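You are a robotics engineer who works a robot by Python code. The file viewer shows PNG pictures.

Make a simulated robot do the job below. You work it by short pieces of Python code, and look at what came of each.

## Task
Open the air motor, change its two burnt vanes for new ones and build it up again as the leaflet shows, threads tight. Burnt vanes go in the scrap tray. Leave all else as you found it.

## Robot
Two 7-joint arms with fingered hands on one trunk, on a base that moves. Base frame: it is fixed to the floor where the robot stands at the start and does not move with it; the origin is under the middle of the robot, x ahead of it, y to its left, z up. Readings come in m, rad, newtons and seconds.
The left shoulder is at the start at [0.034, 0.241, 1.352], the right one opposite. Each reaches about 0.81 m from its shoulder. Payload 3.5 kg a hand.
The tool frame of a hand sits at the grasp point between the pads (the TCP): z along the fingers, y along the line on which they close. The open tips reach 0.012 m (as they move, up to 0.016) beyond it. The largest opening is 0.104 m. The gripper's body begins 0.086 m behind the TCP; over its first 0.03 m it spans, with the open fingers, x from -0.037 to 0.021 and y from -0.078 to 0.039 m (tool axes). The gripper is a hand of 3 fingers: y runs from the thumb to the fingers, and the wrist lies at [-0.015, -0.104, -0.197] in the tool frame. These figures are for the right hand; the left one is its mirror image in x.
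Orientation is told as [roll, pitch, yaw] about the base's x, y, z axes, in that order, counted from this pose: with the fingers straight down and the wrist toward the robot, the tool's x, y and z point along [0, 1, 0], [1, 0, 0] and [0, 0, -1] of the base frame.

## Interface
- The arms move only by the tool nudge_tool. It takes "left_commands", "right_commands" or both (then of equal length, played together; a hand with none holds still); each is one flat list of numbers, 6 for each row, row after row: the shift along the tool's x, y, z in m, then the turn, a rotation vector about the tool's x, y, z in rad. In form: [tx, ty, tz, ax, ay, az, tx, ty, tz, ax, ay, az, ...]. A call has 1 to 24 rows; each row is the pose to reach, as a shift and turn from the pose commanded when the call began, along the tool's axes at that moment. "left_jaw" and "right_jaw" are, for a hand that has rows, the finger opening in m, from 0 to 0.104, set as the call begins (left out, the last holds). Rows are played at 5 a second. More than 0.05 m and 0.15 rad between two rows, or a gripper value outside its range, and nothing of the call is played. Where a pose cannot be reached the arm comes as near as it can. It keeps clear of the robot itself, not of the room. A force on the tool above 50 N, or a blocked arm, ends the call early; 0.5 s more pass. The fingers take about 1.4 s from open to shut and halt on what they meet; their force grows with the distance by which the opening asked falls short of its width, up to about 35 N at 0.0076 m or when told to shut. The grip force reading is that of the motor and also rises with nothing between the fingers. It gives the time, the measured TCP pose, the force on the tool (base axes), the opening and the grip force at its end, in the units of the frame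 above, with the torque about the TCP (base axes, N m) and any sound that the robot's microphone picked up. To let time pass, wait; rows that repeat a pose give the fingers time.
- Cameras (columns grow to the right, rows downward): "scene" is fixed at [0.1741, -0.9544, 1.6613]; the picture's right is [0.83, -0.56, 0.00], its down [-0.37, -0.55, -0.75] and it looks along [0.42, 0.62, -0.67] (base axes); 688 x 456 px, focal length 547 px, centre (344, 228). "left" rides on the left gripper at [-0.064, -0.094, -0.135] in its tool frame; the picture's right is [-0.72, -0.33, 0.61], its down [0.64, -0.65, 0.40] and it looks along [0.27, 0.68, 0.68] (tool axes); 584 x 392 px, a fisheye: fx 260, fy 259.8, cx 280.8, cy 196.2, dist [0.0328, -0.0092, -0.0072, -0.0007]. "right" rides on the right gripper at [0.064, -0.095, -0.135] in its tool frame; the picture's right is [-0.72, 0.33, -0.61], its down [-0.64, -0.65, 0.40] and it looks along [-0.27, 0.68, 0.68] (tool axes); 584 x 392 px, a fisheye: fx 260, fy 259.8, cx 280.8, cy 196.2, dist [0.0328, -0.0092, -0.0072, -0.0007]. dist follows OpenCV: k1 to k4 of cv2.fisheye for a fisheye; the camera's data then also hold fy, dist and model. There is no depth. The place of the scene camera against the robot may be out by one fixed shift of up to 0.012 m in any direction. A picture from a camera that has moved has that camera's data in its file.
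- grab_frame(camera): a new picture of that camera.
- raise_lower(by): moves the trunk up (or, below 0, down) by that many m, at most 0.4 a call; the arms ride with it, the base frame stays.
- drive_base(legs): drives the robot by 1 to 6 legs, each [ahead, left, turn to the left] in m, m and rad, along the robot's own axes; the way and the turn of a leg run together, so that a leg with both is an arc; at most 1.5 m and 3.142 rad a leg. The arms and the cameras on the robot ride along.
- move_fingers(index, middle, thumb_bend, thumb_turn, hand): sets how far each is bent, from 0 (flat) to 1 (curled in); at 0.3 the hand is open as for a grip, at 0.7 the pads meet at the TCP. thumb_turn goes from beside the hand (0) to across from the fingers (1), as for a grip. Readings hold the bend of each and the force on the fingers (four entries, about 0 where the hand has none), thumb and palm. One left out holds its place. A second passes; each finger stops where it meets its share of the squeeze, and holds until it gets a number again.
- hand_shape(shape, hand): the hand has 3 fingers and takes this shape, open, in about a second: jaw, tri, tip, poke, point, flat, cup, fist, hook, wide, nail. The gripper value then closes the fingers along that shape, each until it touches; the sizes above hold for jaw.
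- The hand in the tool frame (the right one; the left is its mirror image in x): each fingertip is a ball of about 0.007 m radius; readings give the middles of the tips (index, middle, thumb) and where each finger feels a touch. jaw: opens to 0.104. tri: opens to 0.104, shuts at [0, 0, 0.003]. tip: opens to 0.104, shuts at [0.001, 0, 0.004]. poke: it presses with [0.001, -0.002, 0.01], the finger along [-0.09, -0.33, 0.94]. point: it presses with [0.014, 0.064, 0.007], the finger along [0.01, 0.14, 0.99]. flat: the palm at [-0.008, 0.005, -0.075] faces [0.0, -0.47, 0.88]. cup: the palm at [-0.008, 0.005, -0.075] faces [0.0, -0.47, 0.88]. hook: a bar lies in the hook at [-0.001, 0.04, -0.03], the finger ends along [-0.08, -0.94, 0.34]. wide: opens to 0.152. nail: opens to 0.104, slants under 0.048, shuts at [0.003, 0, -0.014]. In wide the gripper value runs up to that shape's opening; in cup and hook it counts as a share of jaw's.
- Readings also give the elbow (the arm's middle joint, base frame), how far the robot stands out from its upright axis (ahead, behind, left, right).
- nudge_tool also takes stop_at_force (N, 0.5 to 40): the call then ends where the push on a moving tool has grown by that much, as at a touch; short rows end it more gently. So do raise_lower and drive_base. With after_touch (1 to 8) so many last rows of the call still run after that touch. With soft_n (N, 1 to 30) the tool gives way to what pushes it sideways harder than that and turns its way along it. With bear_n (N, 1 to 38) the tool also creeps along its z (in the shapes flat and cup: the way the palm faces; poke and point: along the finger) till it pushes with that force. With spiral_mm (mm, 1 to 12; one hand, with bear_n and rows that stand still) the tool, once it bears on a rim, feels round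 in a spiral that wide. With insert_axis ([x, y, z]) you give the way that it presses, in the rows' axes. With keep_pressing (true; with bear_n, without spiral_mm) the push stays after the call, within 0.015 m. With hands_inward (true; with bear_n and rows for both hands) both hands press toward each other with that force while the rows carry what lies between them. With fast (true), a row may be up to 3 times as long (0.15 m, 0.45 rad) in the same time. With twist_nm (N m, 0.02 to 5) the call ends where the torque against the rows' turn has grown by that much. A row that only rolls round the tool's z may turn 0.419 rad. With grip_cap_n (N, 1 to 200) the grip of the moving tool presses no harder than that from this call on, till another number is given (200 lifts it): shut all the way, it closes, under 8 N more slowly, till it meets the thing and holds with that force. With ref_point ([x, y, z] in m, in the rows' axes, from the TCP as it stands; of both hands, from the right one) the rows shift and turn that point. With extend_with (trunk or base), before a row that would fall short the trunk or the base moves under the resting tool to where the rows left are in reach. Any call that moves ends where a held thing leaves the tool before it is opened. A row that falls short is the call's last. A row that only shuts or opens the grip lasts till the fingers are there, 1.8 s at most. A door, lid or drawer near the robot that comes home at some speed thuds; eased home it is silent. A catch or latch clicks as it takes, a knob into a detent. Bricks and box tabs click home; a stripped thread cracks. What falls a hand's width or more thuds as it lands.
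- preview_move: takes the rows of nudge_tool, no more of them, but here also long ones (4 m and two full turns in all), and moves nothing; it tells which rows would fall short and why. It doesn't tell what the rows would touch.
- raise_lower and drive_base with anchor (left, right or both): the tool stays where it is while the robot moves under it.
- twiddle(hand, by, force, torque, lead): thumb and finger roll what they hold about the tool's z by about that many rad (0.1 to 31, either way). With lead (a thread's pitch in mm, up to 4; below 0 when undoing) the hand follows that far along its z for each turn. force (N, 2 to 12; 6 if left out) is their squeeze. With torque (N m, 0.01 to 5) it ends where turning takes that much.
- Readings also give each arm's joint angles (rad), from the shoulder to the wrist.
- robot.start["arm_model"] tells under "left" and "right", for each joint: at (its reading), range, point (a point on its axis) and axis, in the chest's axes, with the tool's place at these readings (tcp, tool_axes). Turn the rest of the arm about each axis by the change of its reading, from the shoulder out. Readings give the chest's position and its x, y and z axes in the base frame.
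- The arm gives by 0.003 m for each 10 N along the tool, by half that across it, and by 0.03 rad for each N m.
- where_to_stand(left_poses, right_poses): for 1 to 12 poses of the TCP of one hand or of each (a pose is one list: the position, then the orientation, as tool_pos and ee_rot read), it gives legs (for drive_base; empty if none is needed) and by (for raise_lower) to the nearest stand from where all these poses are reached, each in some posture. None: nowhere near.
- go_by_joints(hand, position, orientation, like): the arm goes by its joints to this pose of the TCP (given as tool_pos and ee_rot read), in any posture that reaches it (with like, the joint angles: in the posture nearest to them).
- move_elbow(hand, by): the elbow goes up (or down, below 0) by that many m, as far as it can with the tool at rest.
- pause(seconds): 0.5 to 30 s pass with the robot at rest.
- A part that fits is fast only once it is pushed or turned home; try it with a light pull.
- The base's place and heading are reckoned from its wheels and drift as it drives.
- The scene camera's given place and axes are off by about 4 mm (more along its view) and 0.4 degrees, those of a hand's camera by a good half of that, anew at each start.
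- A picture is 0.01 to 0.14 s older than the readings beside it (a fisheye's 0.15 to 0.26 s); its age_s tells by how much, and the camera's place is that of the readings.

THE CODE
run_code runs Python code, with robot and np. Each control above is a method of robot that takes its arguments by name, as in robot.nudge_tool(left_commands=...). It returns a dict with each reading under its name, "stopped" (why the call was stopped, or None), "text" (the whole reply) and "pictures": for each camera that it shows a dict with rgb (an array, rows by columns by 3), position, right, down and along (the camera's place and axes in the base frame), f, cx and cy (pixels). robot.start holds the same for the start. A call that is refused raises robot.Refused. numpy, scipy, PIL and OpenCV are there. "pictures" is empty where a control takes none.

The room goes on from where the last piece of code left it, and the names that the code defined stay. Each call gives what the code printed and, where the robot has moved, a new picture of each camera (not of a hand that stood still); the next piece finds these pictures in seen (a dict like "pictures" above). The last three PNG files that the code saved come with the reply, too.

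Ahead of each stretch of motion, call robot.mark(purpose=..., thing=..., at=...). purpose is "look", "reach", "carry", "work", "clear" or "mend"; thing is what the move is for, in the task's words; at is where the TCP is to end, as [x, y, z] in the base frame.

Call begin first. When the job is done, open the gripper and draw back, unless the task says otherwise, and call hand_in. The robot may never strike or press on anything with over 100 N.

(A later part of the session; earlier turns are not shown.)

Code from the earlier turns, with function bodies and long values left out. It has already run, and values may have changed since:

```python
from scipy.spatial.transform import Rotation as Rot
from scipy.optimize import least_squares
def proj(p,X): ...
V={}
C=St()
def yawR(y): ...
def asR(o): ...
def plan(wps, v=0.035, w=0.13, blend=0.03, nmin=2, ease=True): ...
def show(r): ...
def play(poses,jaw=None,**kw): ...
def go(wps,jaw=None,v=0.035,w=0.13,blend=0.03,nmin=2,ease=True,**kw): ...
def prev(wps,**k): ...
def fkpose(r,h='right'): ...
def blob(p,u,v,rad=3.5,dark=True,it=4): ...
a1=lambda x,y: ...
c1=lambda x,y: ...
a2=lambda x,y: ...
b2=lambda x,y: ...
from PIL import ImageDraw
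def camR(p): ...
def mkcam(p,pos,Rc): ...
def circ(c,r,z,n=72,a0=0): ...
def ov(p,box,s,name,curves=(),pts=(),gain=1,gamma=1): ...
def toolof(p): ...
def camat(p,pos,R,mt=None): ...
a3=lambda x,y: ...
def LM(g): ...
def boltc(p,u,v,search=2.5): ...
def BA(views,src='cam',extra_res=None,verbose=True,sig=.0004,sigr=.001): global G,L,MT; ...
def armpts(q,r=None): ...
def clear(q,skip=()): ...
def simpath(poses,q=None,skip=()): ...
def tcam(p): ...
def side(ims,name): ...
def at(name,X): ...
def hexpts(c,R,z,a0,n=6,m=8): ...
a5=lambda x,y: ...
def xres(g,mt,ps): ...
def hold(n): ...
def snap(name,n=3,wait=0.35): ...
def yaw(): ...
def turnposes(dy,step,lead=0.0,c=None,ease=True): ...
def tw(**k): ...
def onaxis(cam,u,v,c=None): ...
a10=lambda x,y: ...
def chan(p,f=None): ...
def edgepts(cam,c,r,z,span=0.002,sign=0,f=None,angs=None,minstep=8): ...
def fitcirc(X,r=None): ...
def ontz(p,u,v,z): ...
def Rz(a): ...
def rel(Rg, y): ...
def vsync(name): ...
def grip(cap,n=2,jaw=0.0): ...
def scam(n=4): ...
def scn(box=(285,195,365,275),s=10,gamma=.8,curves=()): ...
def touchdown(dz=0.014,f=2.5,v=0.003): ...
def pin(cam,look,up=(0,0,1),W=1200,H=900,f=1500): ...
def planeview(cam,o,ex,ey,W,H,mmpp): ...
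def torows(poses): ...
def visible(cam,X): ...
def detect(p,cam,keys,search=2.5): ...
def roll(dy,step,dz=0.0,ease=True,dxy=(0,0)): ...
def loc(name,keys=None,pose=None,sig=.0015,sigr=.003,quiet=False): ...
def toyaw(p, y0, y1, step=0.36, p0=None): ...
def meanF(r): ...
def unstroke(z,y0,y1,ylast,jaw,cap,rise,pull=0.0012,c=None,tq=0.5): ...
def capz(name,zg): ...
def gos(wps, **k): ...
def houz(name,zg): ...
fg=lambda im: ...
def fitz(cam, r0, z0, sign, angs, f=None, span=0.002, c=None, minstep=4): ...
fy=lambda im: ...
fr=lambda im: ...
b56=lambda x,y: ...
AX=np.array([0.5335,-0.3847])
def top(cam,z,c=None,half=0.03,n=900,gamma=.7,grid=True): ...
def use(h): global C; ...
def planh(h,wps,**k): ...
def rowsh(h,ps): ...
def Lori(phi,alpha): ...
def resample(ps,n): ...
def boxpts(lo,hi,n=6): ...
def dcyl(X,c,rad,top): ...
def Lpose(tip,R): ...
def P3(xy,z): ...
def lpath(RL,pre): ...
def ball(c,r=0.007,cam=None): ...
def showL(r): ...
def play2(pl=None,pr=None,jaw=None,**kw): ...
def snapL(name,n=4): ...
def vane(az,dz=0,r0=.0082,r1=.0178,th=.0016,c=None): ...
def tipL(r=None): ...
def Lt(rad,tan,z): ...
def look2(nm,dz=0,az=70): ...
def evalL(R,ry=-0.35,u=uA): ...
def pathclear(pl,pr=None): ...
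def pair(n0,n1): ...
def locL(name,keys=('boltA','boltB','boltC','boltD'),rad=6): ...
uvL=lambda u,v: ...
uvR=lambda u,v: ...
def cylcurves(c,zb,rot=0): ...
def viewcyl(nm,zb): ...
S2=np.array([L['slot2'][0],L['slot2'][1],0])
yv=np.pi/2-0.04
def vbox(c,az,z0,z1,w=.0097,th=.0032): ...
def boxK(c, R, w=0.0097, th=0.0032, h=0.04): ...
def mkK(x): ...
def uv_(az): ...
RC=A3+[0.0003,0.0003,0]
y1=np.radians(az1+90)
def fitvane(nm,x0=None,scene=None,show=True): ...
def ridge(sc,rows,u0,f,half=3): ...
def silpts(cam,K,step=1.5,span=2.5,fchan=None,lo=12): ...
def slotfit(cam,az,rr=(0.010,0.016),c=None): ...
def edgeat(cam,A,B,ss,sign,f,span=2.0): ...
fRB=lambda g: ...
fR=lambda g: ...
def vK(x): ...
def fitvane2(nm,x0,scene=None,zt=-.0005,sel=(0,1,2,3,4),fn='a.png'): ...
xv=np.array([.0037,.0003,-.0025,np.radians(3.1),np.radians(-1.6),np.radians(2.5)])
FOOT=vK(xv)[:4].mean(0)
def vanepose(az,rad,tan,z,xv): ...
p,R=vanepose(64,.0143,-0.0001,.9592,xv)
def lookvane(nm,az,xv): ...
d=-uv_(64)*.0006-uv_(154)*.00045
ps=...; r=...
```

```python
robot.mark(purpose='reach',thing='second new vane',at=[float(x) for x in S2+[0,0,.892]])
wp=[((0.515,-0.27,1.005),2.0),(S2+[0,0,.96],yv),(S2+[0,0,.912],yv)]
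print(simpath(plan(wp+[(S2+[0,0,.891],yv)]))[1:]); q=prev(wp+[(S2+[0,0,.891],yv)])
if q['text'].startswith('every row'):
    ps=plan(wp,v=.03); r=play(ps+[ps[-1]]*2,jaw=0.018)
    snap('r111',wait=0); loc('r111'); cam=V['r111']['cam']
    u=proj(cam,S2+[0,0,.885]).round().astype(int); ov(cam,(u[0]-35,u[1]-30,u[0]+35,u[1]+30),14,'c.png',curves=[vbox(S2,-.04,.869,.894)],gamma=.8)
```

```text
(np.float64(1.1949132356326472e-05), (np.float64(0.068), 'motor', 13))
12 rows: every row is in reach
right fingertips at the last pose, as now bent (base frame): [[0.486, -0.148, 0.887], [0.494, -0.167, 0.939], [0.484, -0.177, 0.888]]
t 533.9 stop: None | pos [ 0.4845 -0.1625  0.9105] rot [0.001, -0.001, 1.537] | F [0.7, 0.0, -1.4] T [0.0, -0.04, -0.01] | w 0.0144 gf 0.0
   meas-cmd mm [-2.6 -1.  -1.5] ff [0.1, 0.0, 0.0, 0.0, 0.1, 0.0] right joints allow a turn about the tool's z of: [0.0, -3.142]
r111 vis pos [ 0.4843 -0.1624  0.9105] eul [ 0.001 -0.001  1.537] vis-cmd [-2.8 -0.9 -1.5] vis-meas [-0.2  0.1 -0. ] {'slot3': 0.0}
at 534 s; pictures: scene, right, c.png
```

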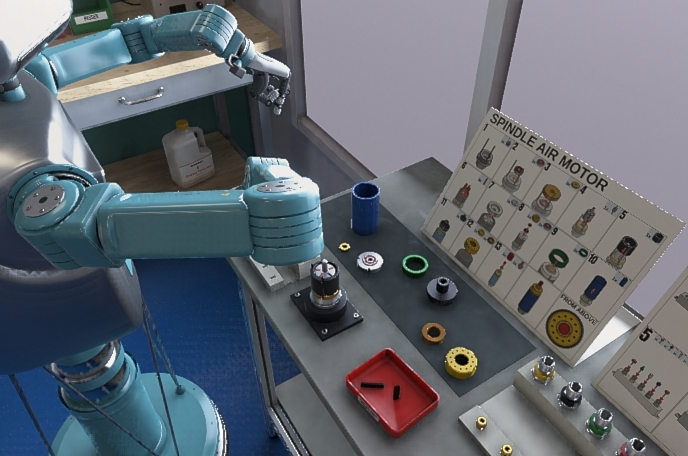

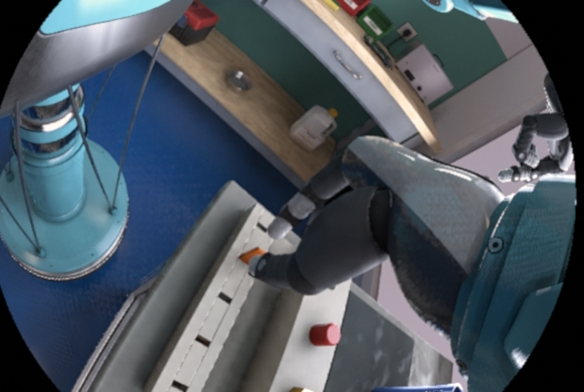

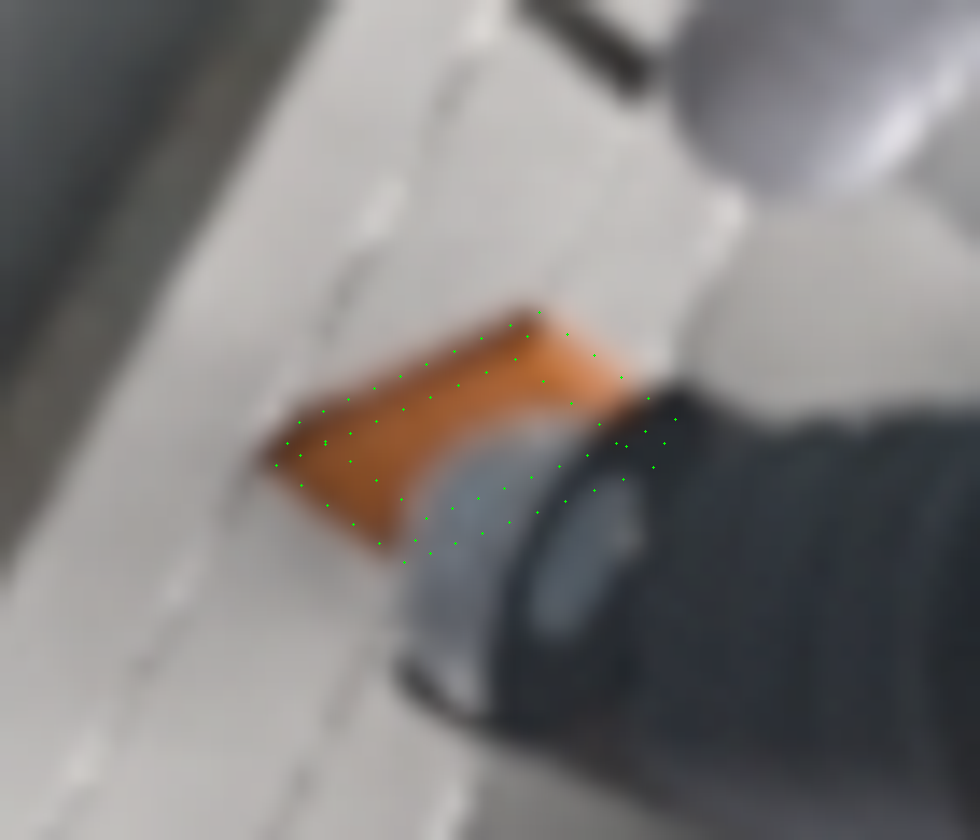

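```python
vsync('r111')
r=gos([((C.p[0]+0.0019,C.p[1]+0.0009,.8912),yv)],v=.009,stop_at_force=3)
if not r['stopped']:
    r=grip(7,n=3); snap('r112',wait=0); loc('r112')
    az2=280.; y2=np.radians(az2+90-360)
    tg=RC+uv_(az2)*0.0150+[0,0,1.004]
    robot.mark(purpose='carry',thing='second new vane',at=[float(x) for x in tg-[0,0,.03]])
    wp=[(C.p+[0,0,.03],yv),((0.50,-0.20,1.0),1.25),((0.545,-0.345,1.04),0.45),(tg+[0.002,0,.028],y2),(tg,y2)]
    print(simpath(plan(wp))[1:]); q=prev(wp+[(tg-[0,0,.03],y2)])
    ps=plan([wp[0]],v=.008,ease=False); sv=C.p.copy(); C.p=ps[-1][0].copy(); ps+=plan(wp[1:],v=.028); C.p=sv
    print([(round(float(np.linalg.norm(p[:2]-AX)),3),round(float(p[2]-.039),3)) for p,R in ps[-9:]])
    if q['text'].startswith('every row'):
        r=play(ps+[ps[-1]]*2); print(r.get('right_touch'),r['right_fingertips'])
        snap('r113',n=6,wait=0); loc('r113'); cam=V['r113']['cam']
        xv2,Kv=fitvane2('r113',[.002,0,-.003,.03,0,0],zt=-.003)
        top(cam,.957).save('b.png')
        s=scam(8); V['s113']=s; ov(s,(295,230,355,300),14,'c.png',gamma=.7)
```

```text
t 535.5 stop: None | pos [ 0.4893 -0.1615  0.8934] rot [0.002, 0.0, 1.528] | F [0.3, 0.8, 0.8] T [-0.02, 0.0, 0.01] | w 0.0144 gf 0.2
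   meas-cmd mm [ 3.1 -0.   2.2] ff [0.1, 0.1, 0.1, 0.0, 0.0, 0.0] right joints allow a turn about the tool's z of: [0.0, -3.142]
t 537.2 stop: None | pos [ 0.4893 -0.1615  0.8936] rot [0.002, 0.0, 1.528] | F [0.5, -1.0, 0.4] T [0.03, -0.01, 0.01] | w 0.0 gf 7.1
   meas-cmd mm [ 3.1 -0.   2.4] ff [6.9, 0.0, 0.1, 0.0, 6.7, 0.0] right joints allow a turn about the tool's z of: [0.0, -3.142]
   tips [[0.0014, 0.0071, 0.0049], [-0.0081, -0.0042, -0.0548], [0.0003, -0.0061, 0.0027]] touch [[0.002, 0.002, 0.0051], None, [0.0014, -0.0014, 0.0025]]
r112 vis pos [ 0.4872 -0.1617  0.8926] eul [ 0.0022 -0.0001  1.5277] vis-cmd [ 1.  -0.3  1.4] vis-meas [-2.1 -0.2 -1. ] {'slot3': 0.0}
(np.float64(7.065692455360724e-05), (np.float64(0.063), 'motor', 14))
15 rows: every row is in reach
right fingertips at the last pose, as now bent (base frame): [[0.544, -0.396, 0.97], [0.535, -0.408, 1.03], [0.53, -0.4, 0.972]]
[(0.132, 0.976), (0.108, 0.982), (0.084, 0.989), (0.061, 0.995), (0.039, 1.0), (0.015, 0.997), (0.012, 0.991), (0.015, 0.973), (0.015, 0.965)]
t 541.4 stop: None | pos [ 0.5372 -0.4001  1.0046] rot [-0.001, 0.003, 0.174] | F [0.1, 0.1, -0.2] T [0.0, -0.01, -0.01] | w 0.0 gf 6.9
   meas-cmd mm [ 0.8 -0.9  0.6] ff [7.3, 0.0, 0.1, 0.0, 7.2, 0.0] right joints allow a turn about the tool's z of: [2.269, -3.665]
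[[0.0007, 0.0023, 0.0034], None, [0.0014, -0.0025, 0.0041]] [[0.0019, 0.0069, 0.0047], [-0.0083, -0.0032, -0.0594], [0.0003, -0.0061, 0.0027]]
r113 vis pos [ 0.537  -0.3995  1.0055] eul [0.0001 0.0021 0.1737] vis-cmd [ 0.6 -0.3  1.5] vis-meas [-0.2  0.6  0.9] {'boltA': 0.0, 'boltB': 0.0, 'boltD': 0.1, 'hole1': 0.1, 'slot1': 0.1, 'slot3': 0.1, 'slot5': 0.0}
top [ 1.8 -0.3 -1.9] tilt [-1.6 -0.9 14.9] foot [ 1.   0.8 38. ] [8, 8, 6, 4, 2] res [0.8 2.4 3.  0.3 0.2 1.  1.8 6.5] 1.15
at 541 s; pictures: scene, right, a.png, b.png, c.png
```

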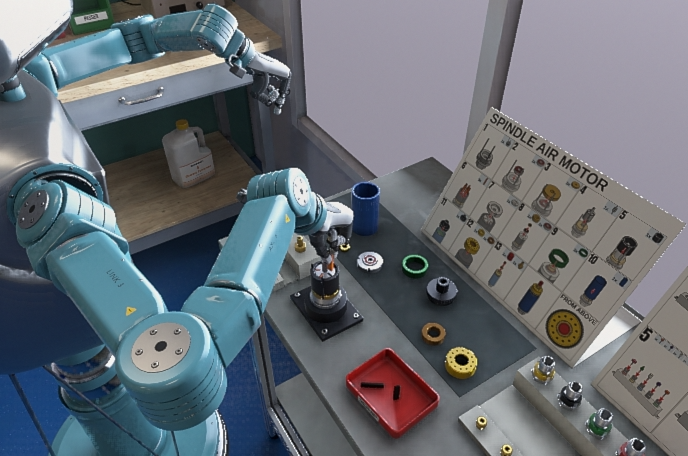

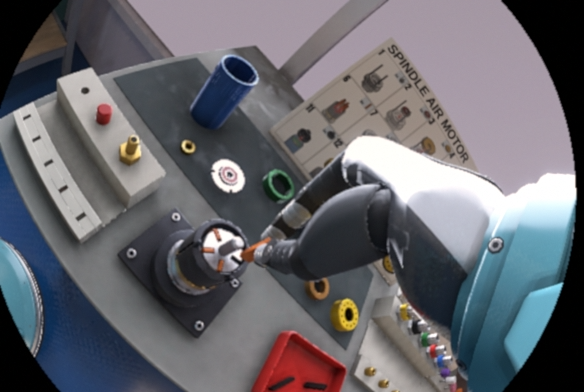

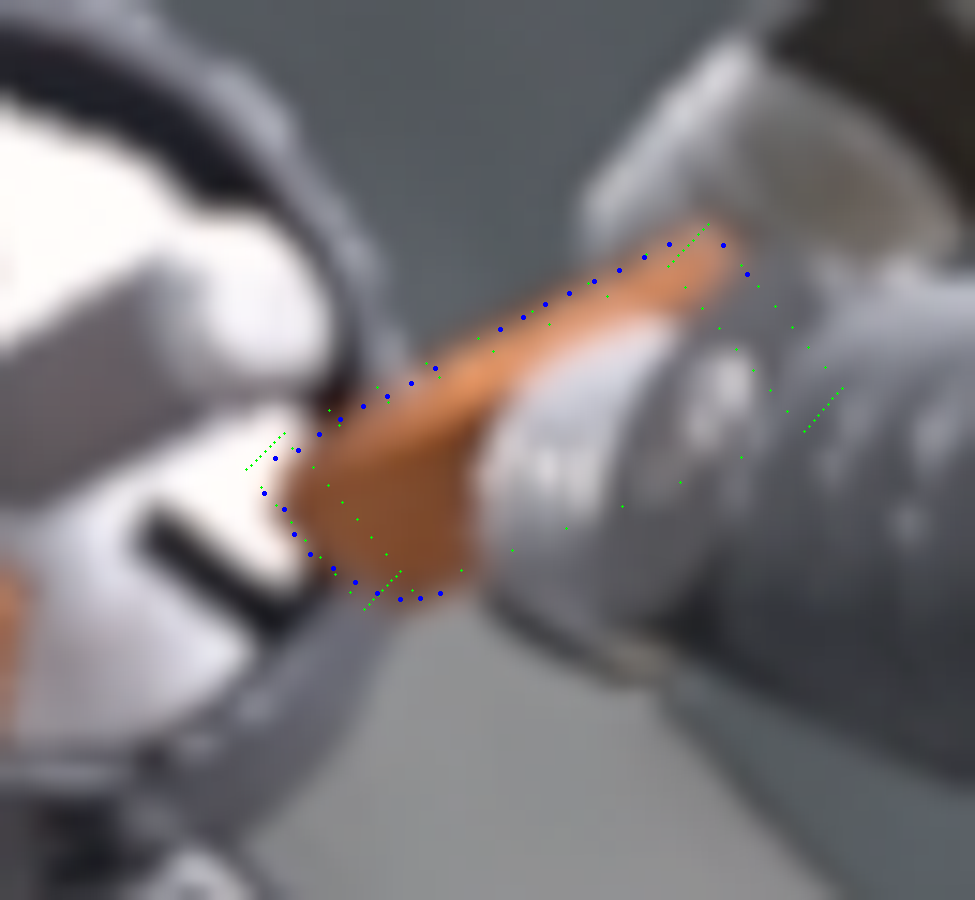

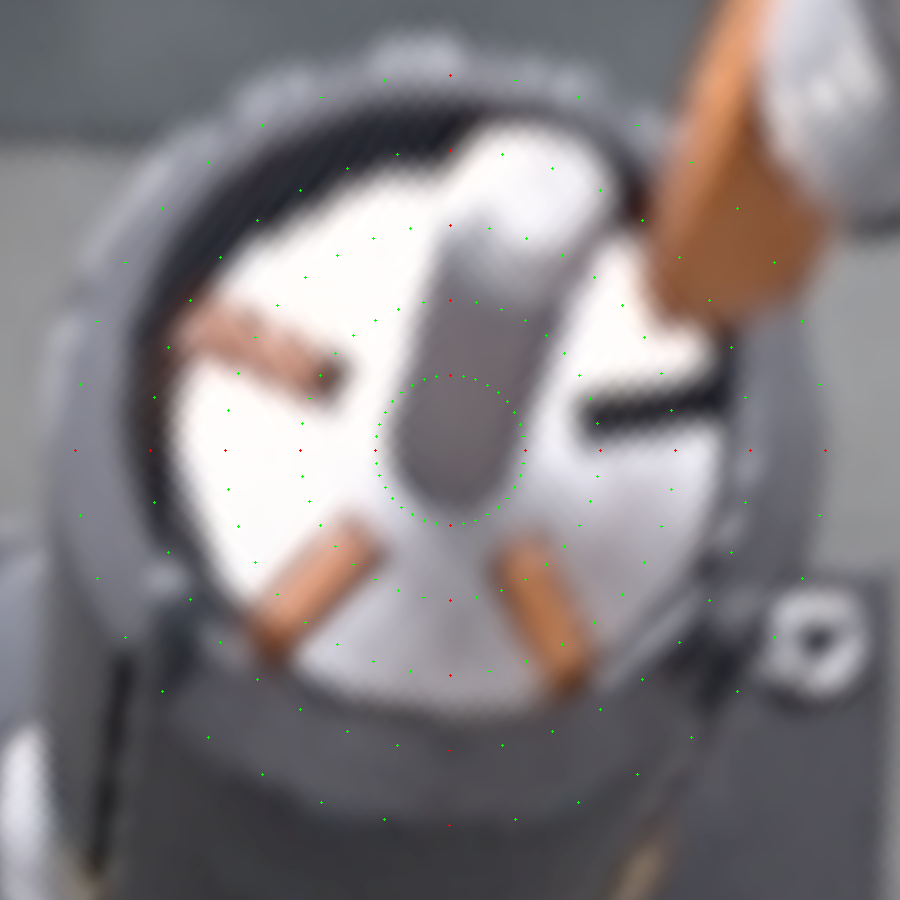

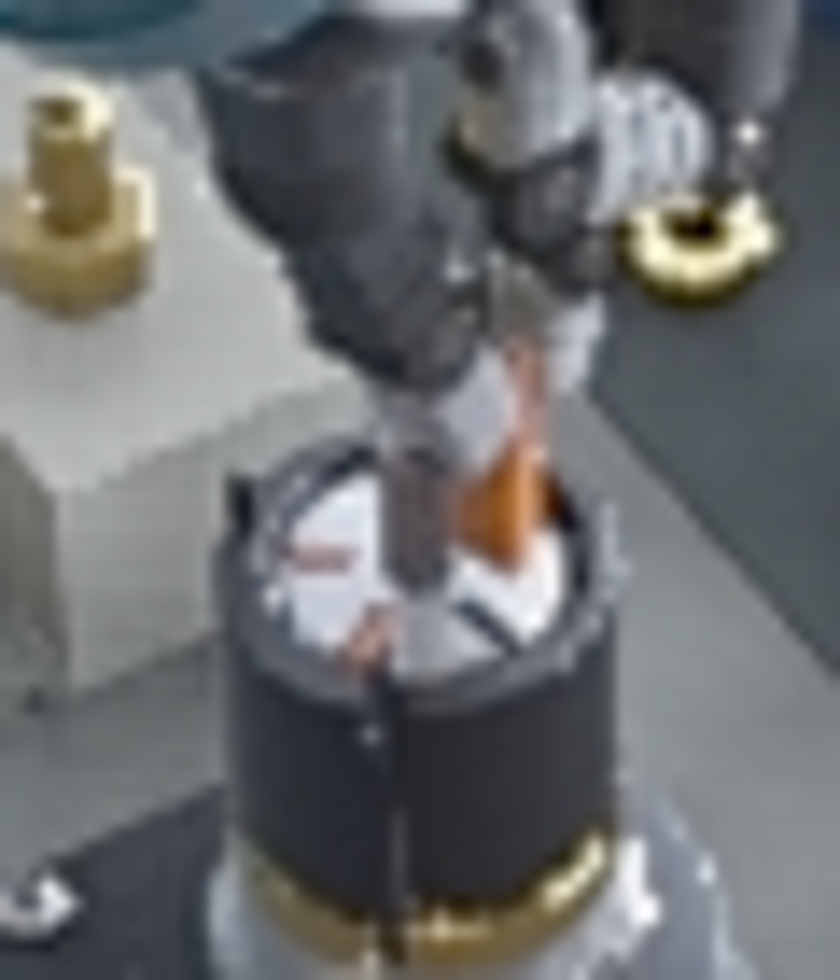

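```python
def fitvane3(nm,x0,ED,zt,scene=None,fn='a.png',ym=0.):
    p=V[nm]; pos,R=p['pose']; tc=tcam(p); x=np.array(x0,float)
    for it in range(3):
        k=vK(x); E=[(i,j,*e) for i,j,ss,sg,f in ED for e in edgeat(tc,k[i],k[j],ss,sg,f,2.5)]
        def f(x):
            k=vK(x); Q=Rot.from_rotvec(x[3:6]).as_matrix()
            r=[(proj(tc,k[i]+(k[j]-k[i])*s)-q)@n/.3 for i,j,s,q,n in E]
            r+=[((np.array([0.001,ym,.0035])-x[:3])@Q[:,1])/.0003,(x[2]-zt)/.0006,x[5]/.02]
            if scene is not None:
                sc,pts=scene
                for q in pts:
                    a,b=proj(sc,pos+R@k[:4].mean(0)),proj(sc,pos+R@k[4:].mean(0)); d=(b-a)/np.linalg.norm(b-a); r.append(((q-a)@[d[1],-d[0]])/.3)
            return np.array(r)
        s_=least_squares(f,x,x_scale=[.001]*3+[.02]*3,loss='soft_l1'); x=s_.x
    k=vK(x); print('top',(x[:3]*1000).round(1),'tilt',np.degrees(x[3:]).round(1),'foot',(k[:4].mean(0)*1000).round(1),len(E),'res',s_.fun.round(1))
    ed=[k[i]+(k[j]-k[i])*t for i,j in[(0,1),(0,3),(0,4),(1,5),(3,7),(4,5),(5,6)] for t in np.linspace(0,1,9)]
    im=ov(tc,(222,222,287,282),15,None,curves=[np.array(ed)],gamma=.8); d=ImageDraw.Draw(im)
    for e in E: u,v=(e[3]+.5-[222,222])*15-.5; d.ellipse([u-2,v-2,u+2,v+2],fill='blue')
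    im.save(fn); return x,k
ED=[(1,5,np.linspace(.25,.9,10),-1,fRB),(0,3,np.linspace(.5,.85,4),1,fRB),(0,3,np.linspace(.1,.35,3),-1,fR),(3,7,np.linspace(.03,.12,3),1,fRB),(5,6,np.linspace(.1,.25,2),-1,fRB)]
xv2,Kv=fitvane3('r113',[.002,0,-.003,-.04,-.02,0],ED,-.0025,ym=.0003)
pos,R=V['r113']['pose']; kw=pos+Kv@R.T
ed=[kw[i]+(kw[j]-kw[i])*t for i,j in[(0,1),(0,3),(2,3),(0,4),(2,6),(3,7)] for t in np.linspace(0,1,9)]
sl=[RC+uv_(280)*a+uv_(10)*b+[0,0,.957] for a in np.linspace(.008,.0175,6) for b in(-.0019,.0019)]
ov(V['s113'],(310,248,345,283),26,'b.png',curves=[np.array(ed),np.array(sl),circ(RC,.005,.957,16)],gamma=.8)
print(slotfit(V['r113']['cam'],280,(0.010,0.015)))
```

```text
top [ 1.8  0.4 -2.6] tilt [ 0.5 -1.8 -0.3] foot [ 0.6 -0.  37.4] 22 res [-0.2  0.4  0.1 -0.3 -0.5 -0.6 -0.7 -0.2  0.6  0.7  0.6  0.1 -0.5 -1.2 -0.6  0.5  0.8 -1.3  0.5  1.5  0.5 -0.6 -0.  -0.1 -0.2]
(np.float64(0.0), np.float64(-1.4), np.float64(3.49))
at 541 s; pictures: a.png, b.png
```

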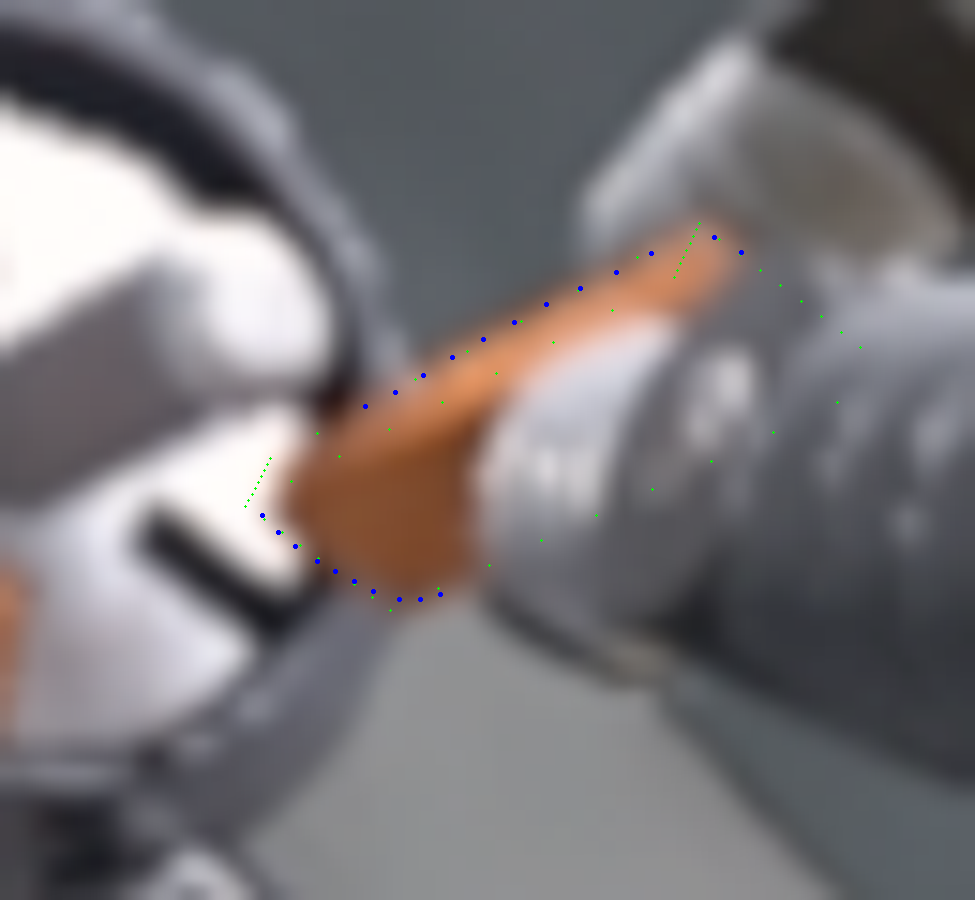

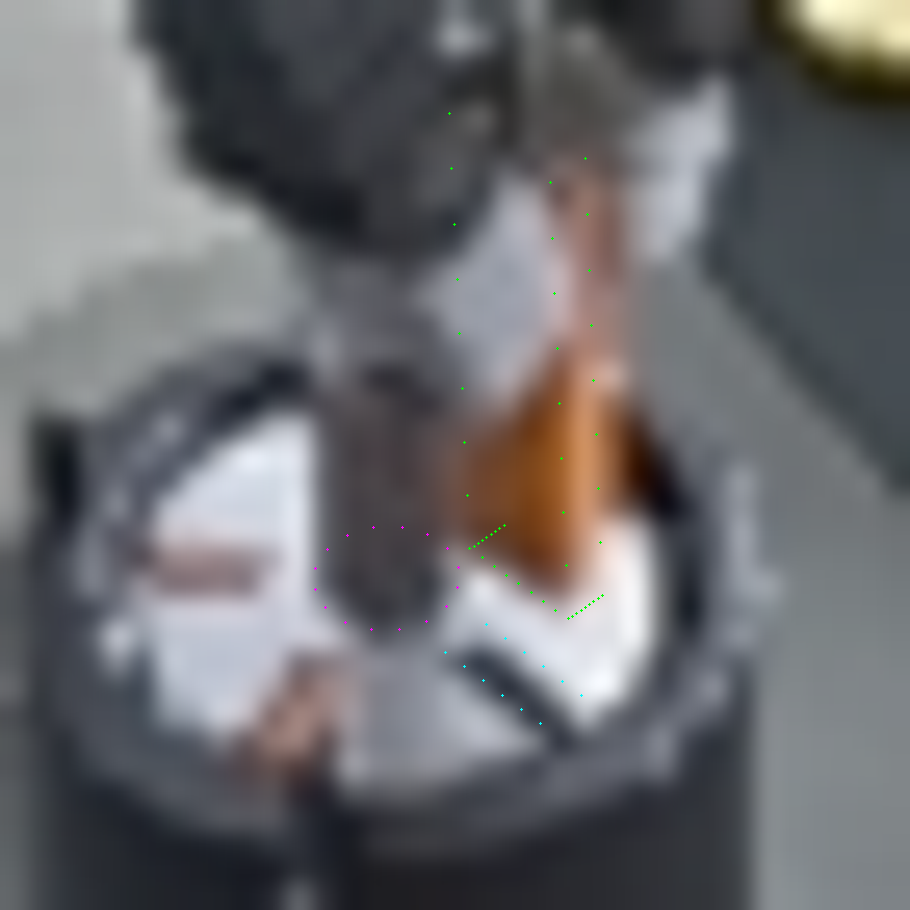

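```python
xv2=np.array([.0017,.0005,-.0019,0,np.radians(-2.0),0]); print(vK(xv2)[:4].mean(0))
vsync('r113')
p,R=vanepose(280,.0139,-0.0002,.9590,xv2)
ps=plan([(p,R)],v=.005,w=.03); r=play(ps+[ps[-1]]*2,stop_at_force=2)
lookvane('r114',280,xv2)
pos,R=V['r114']['pose']; kw=pos+vK(xv2)@R.T
ed=[kw[i]+(kw[j]-kw[i])*t for i,j in[(0,1),(0,3),(2,3),(0,4),(2,6),(3,7)] for t in np.linspace(0,1,9)]
ov(V['sr114'],(310,248,345,283),26,'c.png',curves=[np.array(ed),np.array(sl),circ(RC,.005,.957,16)],gamma=.8)
```

```text
[0.0003 0.0005 0.0381]
t 542.8 stop: None | pos [ 0.5369 -0.399   0.9956] rot [0.034, -0.003, 0.173] | F [0.5, 0.4, -0.2] T [0.01, 0.01, 0.02] | w 0.0 gf 6.9
   meas-cmd mm [ 1.1  0.8 -1.4] ff [7.2, 0.0, 0.1, 0.1, 7.2, 0.0] right joints allow a turn about the tool's z of: [2.269, -3.491]
r114 vis pos [ 0.5366 -0.3995  0.9963] eul [ 0.0361 -0.0036  0.1737] vis-cmd [ 0.8  0.4 -0.7] vis-meas [-0.3 -0.5  0.7] {'boltA': 0.1, 'boltB': 0.1, 'boltD': 0.2, 'hole1': 0.0, 'slot1': 0.0, 'slot3': 0.1, 'slot5': 0.1}
foot rad/tan/z 13.65 0.82 0.9583
at 543 s; pictures: scene, right, a.png, b.png, c.png
```

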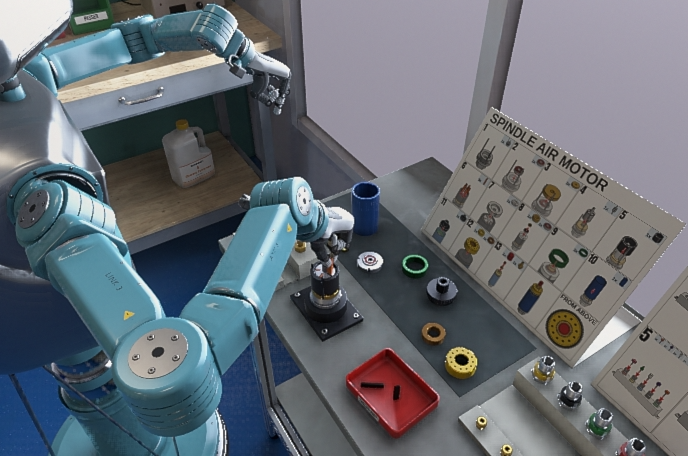

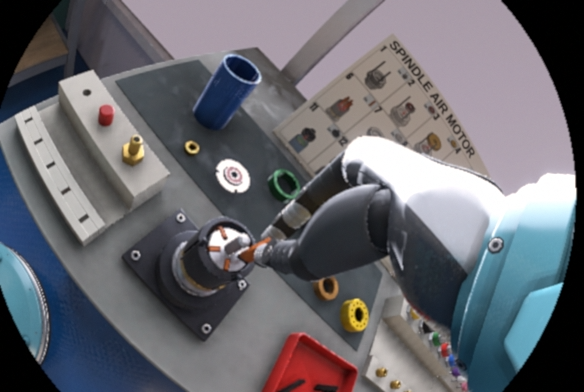

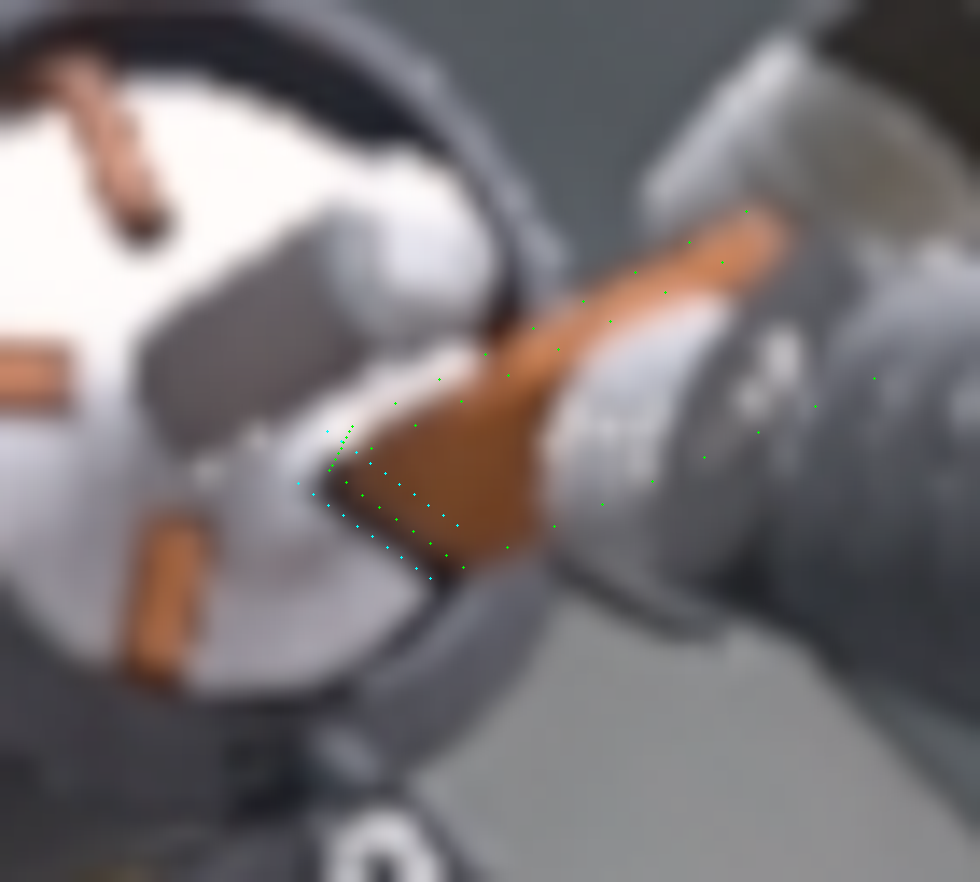

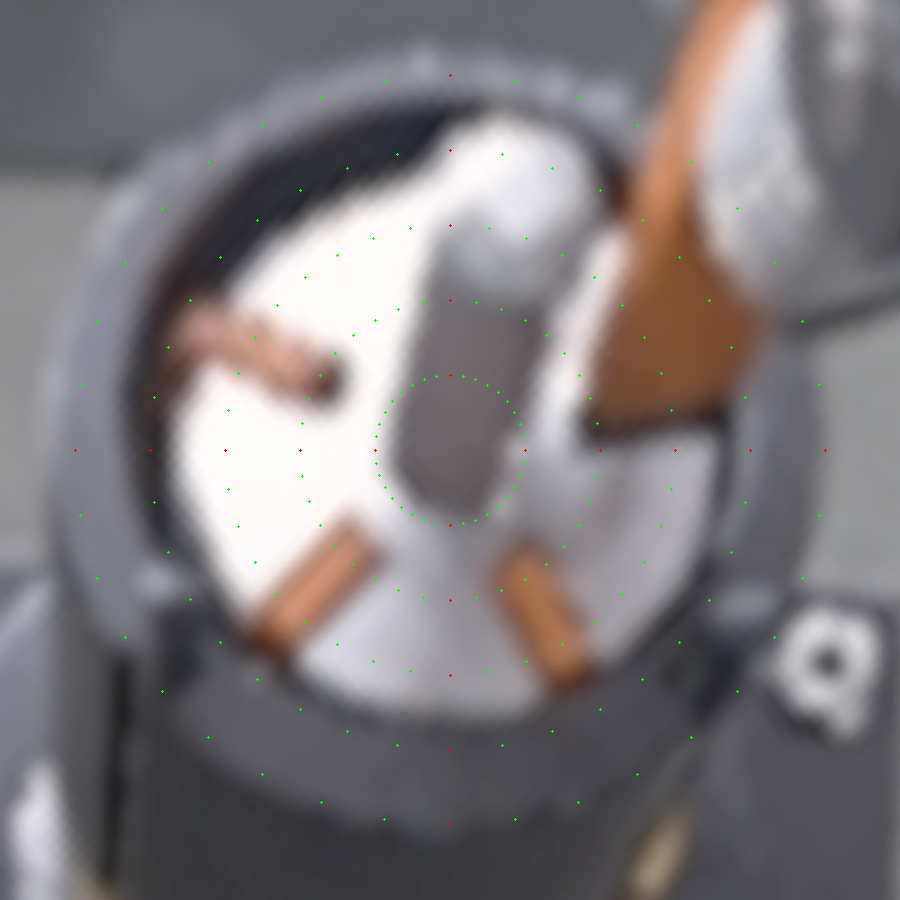

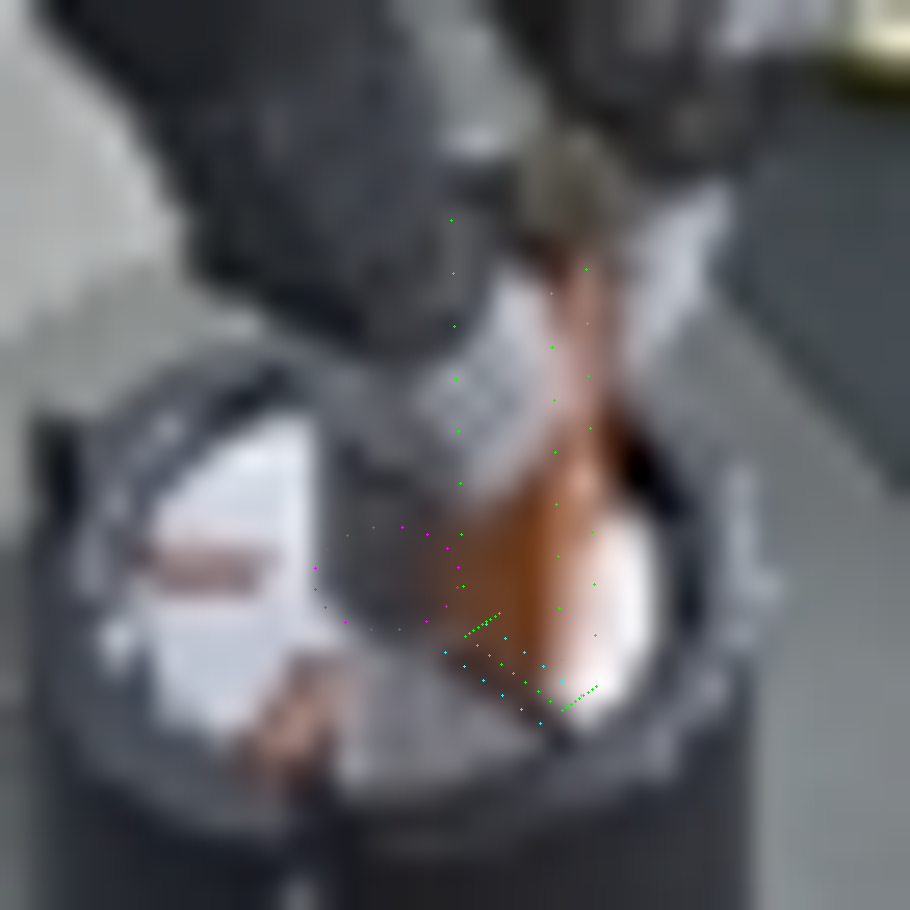

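```python
vsync('r114'); d=-uv_(10)*.0008
ps=[(C.p+d*min(1,.7+i*.3)+[0,0,-z],C.R.copy()) for i,z in enumerate([.0001,.0005,.0012,.0022,.0035,.005,.006,.006])]
r=play(ps,stop_at_force=1.5); print(r.get('right_touch'),r['right_fingertips'],meanF(r))
lookvane('r115',280,xv2)
```

```text
t 544.6 stop: None | pos [ 0.5359 -0.3997  0.9907] rot [0.034, -0.003, 0.173] | F [1.0, -0.2, 0.0] T [-0.02, -0.02, 0.0] | w 0.0 gf 6.8
   meas-cmd mm [ 0.1 -0.1  0.4] ff [7.8, 0.0, 0.0, 0.0, 7.6, 0.1] right joints allow a turn about the tool's z of: [2.443, -3.665]
[[0.0009, 0.0022, 0.0038], None, [0.0018, -0.0004, 0.0041]] [[0.0019, 0.0069, 0.0047], [-0.0083, -0.0032, -0.0594], [0.0015, -0.0071, 0.0038]] [ 1.  -0.2  0. ]
r115 vis pos [ 0.5357 -0.3995  0.9907] eul [ 0.0351 -0.0034  0.1737] vis-cmd [-0.1  0.1  0.4] vis-meas [-0.2  0.2 -0. ] {'boltA': 0.1, 'boltB': 0.1, 'boltD': 0.2, 'hole1': 0.0, 'slot1': 0.0, 'slot3': 0.1, 'slot5': 0.0}
foot rad/tan/z 13.61 -0.08 0.9526
at 545 s; pictures: scene, right, a.png, b.png, c.png
```

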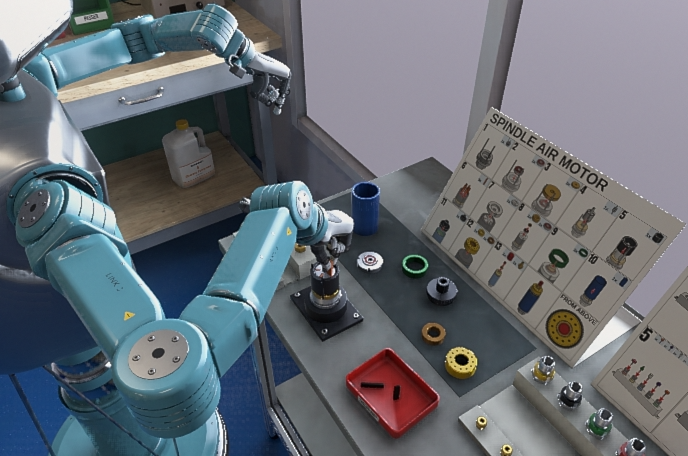

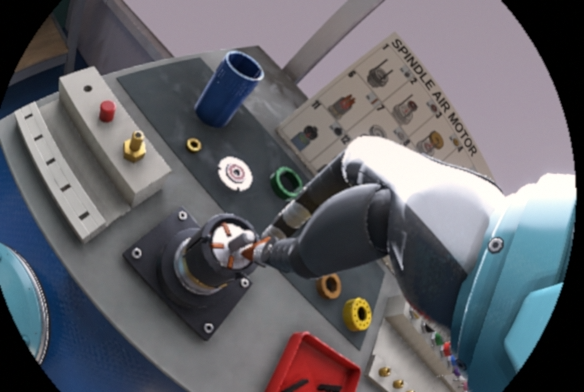

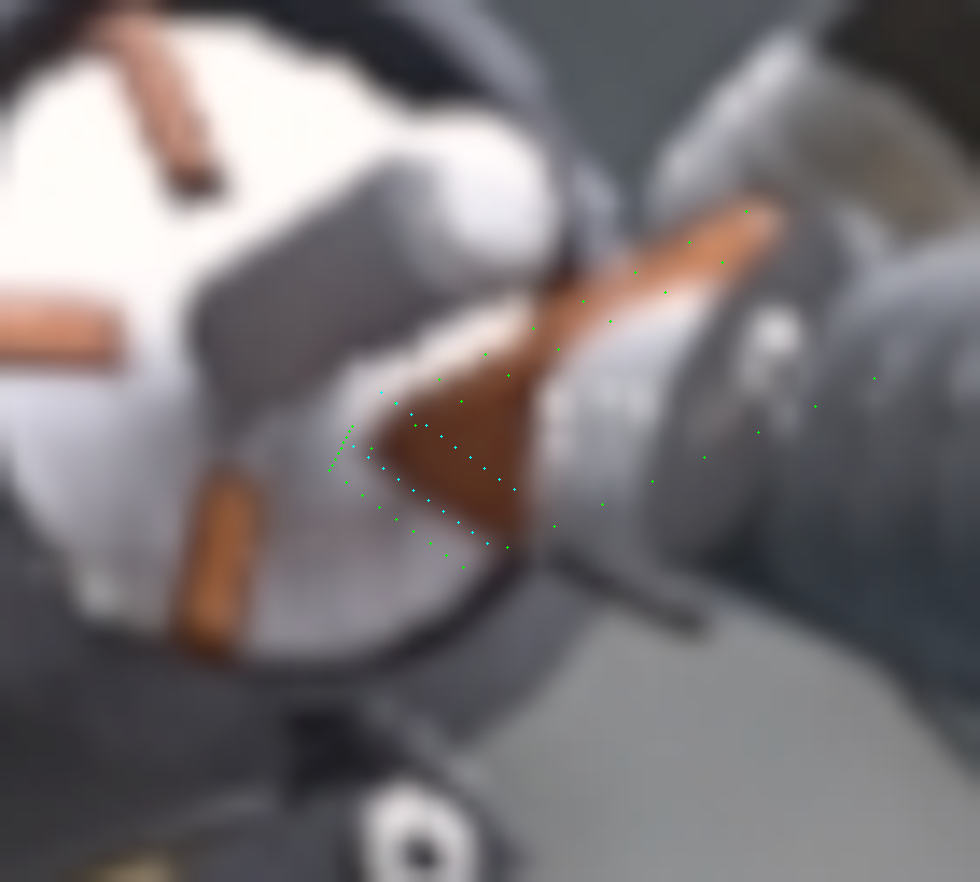

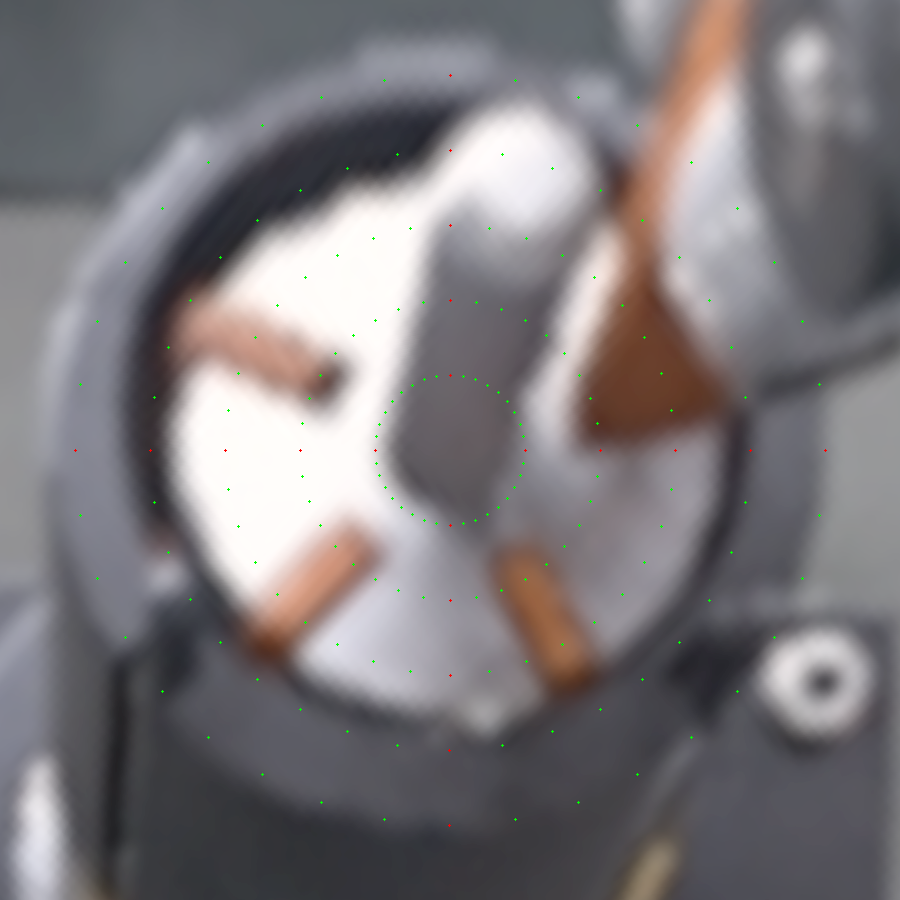

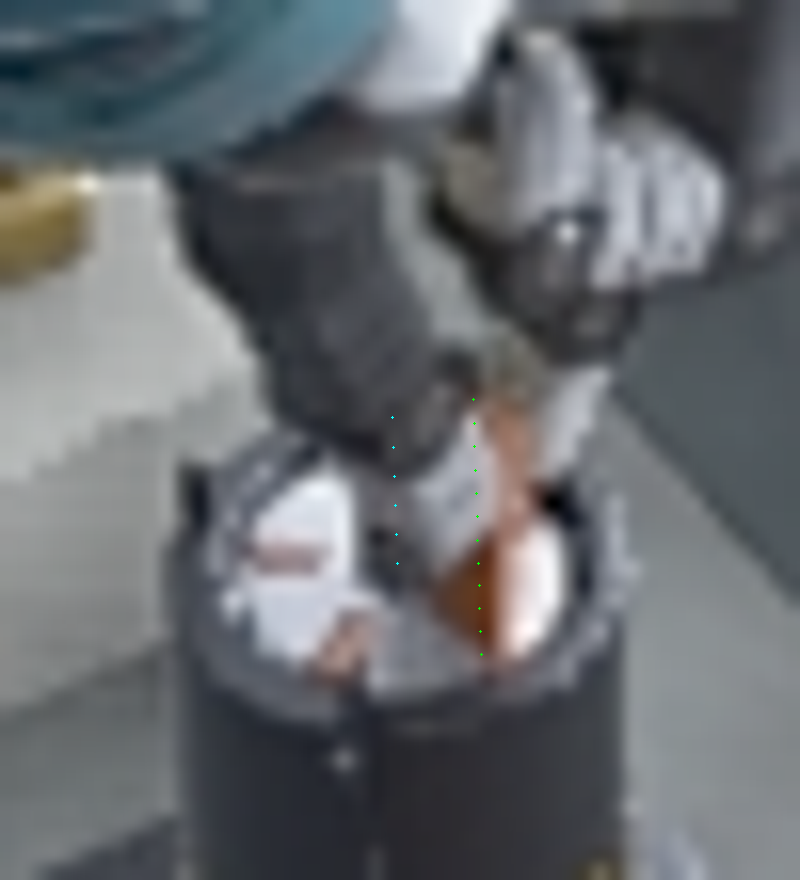

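```python
vsync('r115')
ps=plan([(C.p+uv_(10)*.0003+[0,0,-.0115],None)],v=.004); r=play(ps,stop_at_force=2.5); print(r.get('right_touch'),r['right_fingertips'])
snap('r116',wait=0); loc('r116'); ov(V['r116']['cam'],(215,215,295,285),12,'b.png',gamma=.8)
if not r['stopped']:
    robot.mark(purpose='clear',thing='second new vane',at=[float(x) for x in C.p+[0,0,.035]])
    ps=hold(4)+plan([(C.p+[0,0,.018],None),(C.p+[0.012,0.004,.034],0.15)],v=.012,blend=.008); ps+=[ps[-1]]
    r=play(ps,jaw=0.013)
snap('r117',wait=0); loc('r117'); top(V['r117']['cam'],.957).save('a.png')
s=scam(8); ov(s,(300,245,350,300),16,'c.png',gamma=.7)
```

```text
t 546.1 stop: None | pos [ 0.536  -0.3987  0.9787] rot [0.034, -0.003, 0.173] | F [0.3, 0.8, -0.4] T [0.03, -0.01, -0.01] | w 0.0 gf 7.1
   meas-cmd mm [-0.   0.8 -0.5] ff [7.6, 0.0, 0.1, 0.0, 7.4, 0.0] right joints allow a turn about the tool's z of: [2.269, -3.665]
[[0.0011, 0.0009, 0.0036], None, [0.001, -0.0021, 0.0031]] [[0.0019, 0.0069, 0.0047], [-0.0083, -0.0032, -0.0594], [0.0004, -0.0067, 0.0028]]
r116 vis pos [ 0.5359 -0.3996  0.9794] eul [ 0.0358 -0.0034  0.1738] vis-cmd [-0.2 -0.1  0.2] vis-meas [-0.1 -0.9  0.7] {'boltA': 0.1, 'boltB': 0.1, 'boltD': 0.1, 'hole1': 0.0, 'slot1': 0.1, 'slot3': 0.1, 'slot5': 0.1}
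t 549.4 stop: None | pos [ 0.5479 -0.3952  1.0127] rot [0.001, 0.001, 0.147] | F [-0.2, -0.4, -0.2] T [-0.01, 0.02, -0.01] | w 0.0098 gf 0.1
   meas-cmd mm [-0.1  0.3 -0.5] ff [0.0, 0.0, 0.0, 0.1, 0.0, 0.0] right joints allow a turn about the tool's z of: [2.443, -3.665]
r117 vis pos [ 0.547  -0.3957  1.0125] eul [0.0018 0.0013 0.1474] vis-cmd [-1.1 -0.2 -0.7] vis-meas [-0.9 -0.5 -0.2] {'boltA': 0.1, 'boltB': 0.1, 'boltD': 0.1, 'hole1': 0.0, 'slot1': 0.1, 'slot3': 0.1, 'slot5': 0.1}
at 549 s; pictures: scene, right, b.png, a.png, c.png
```

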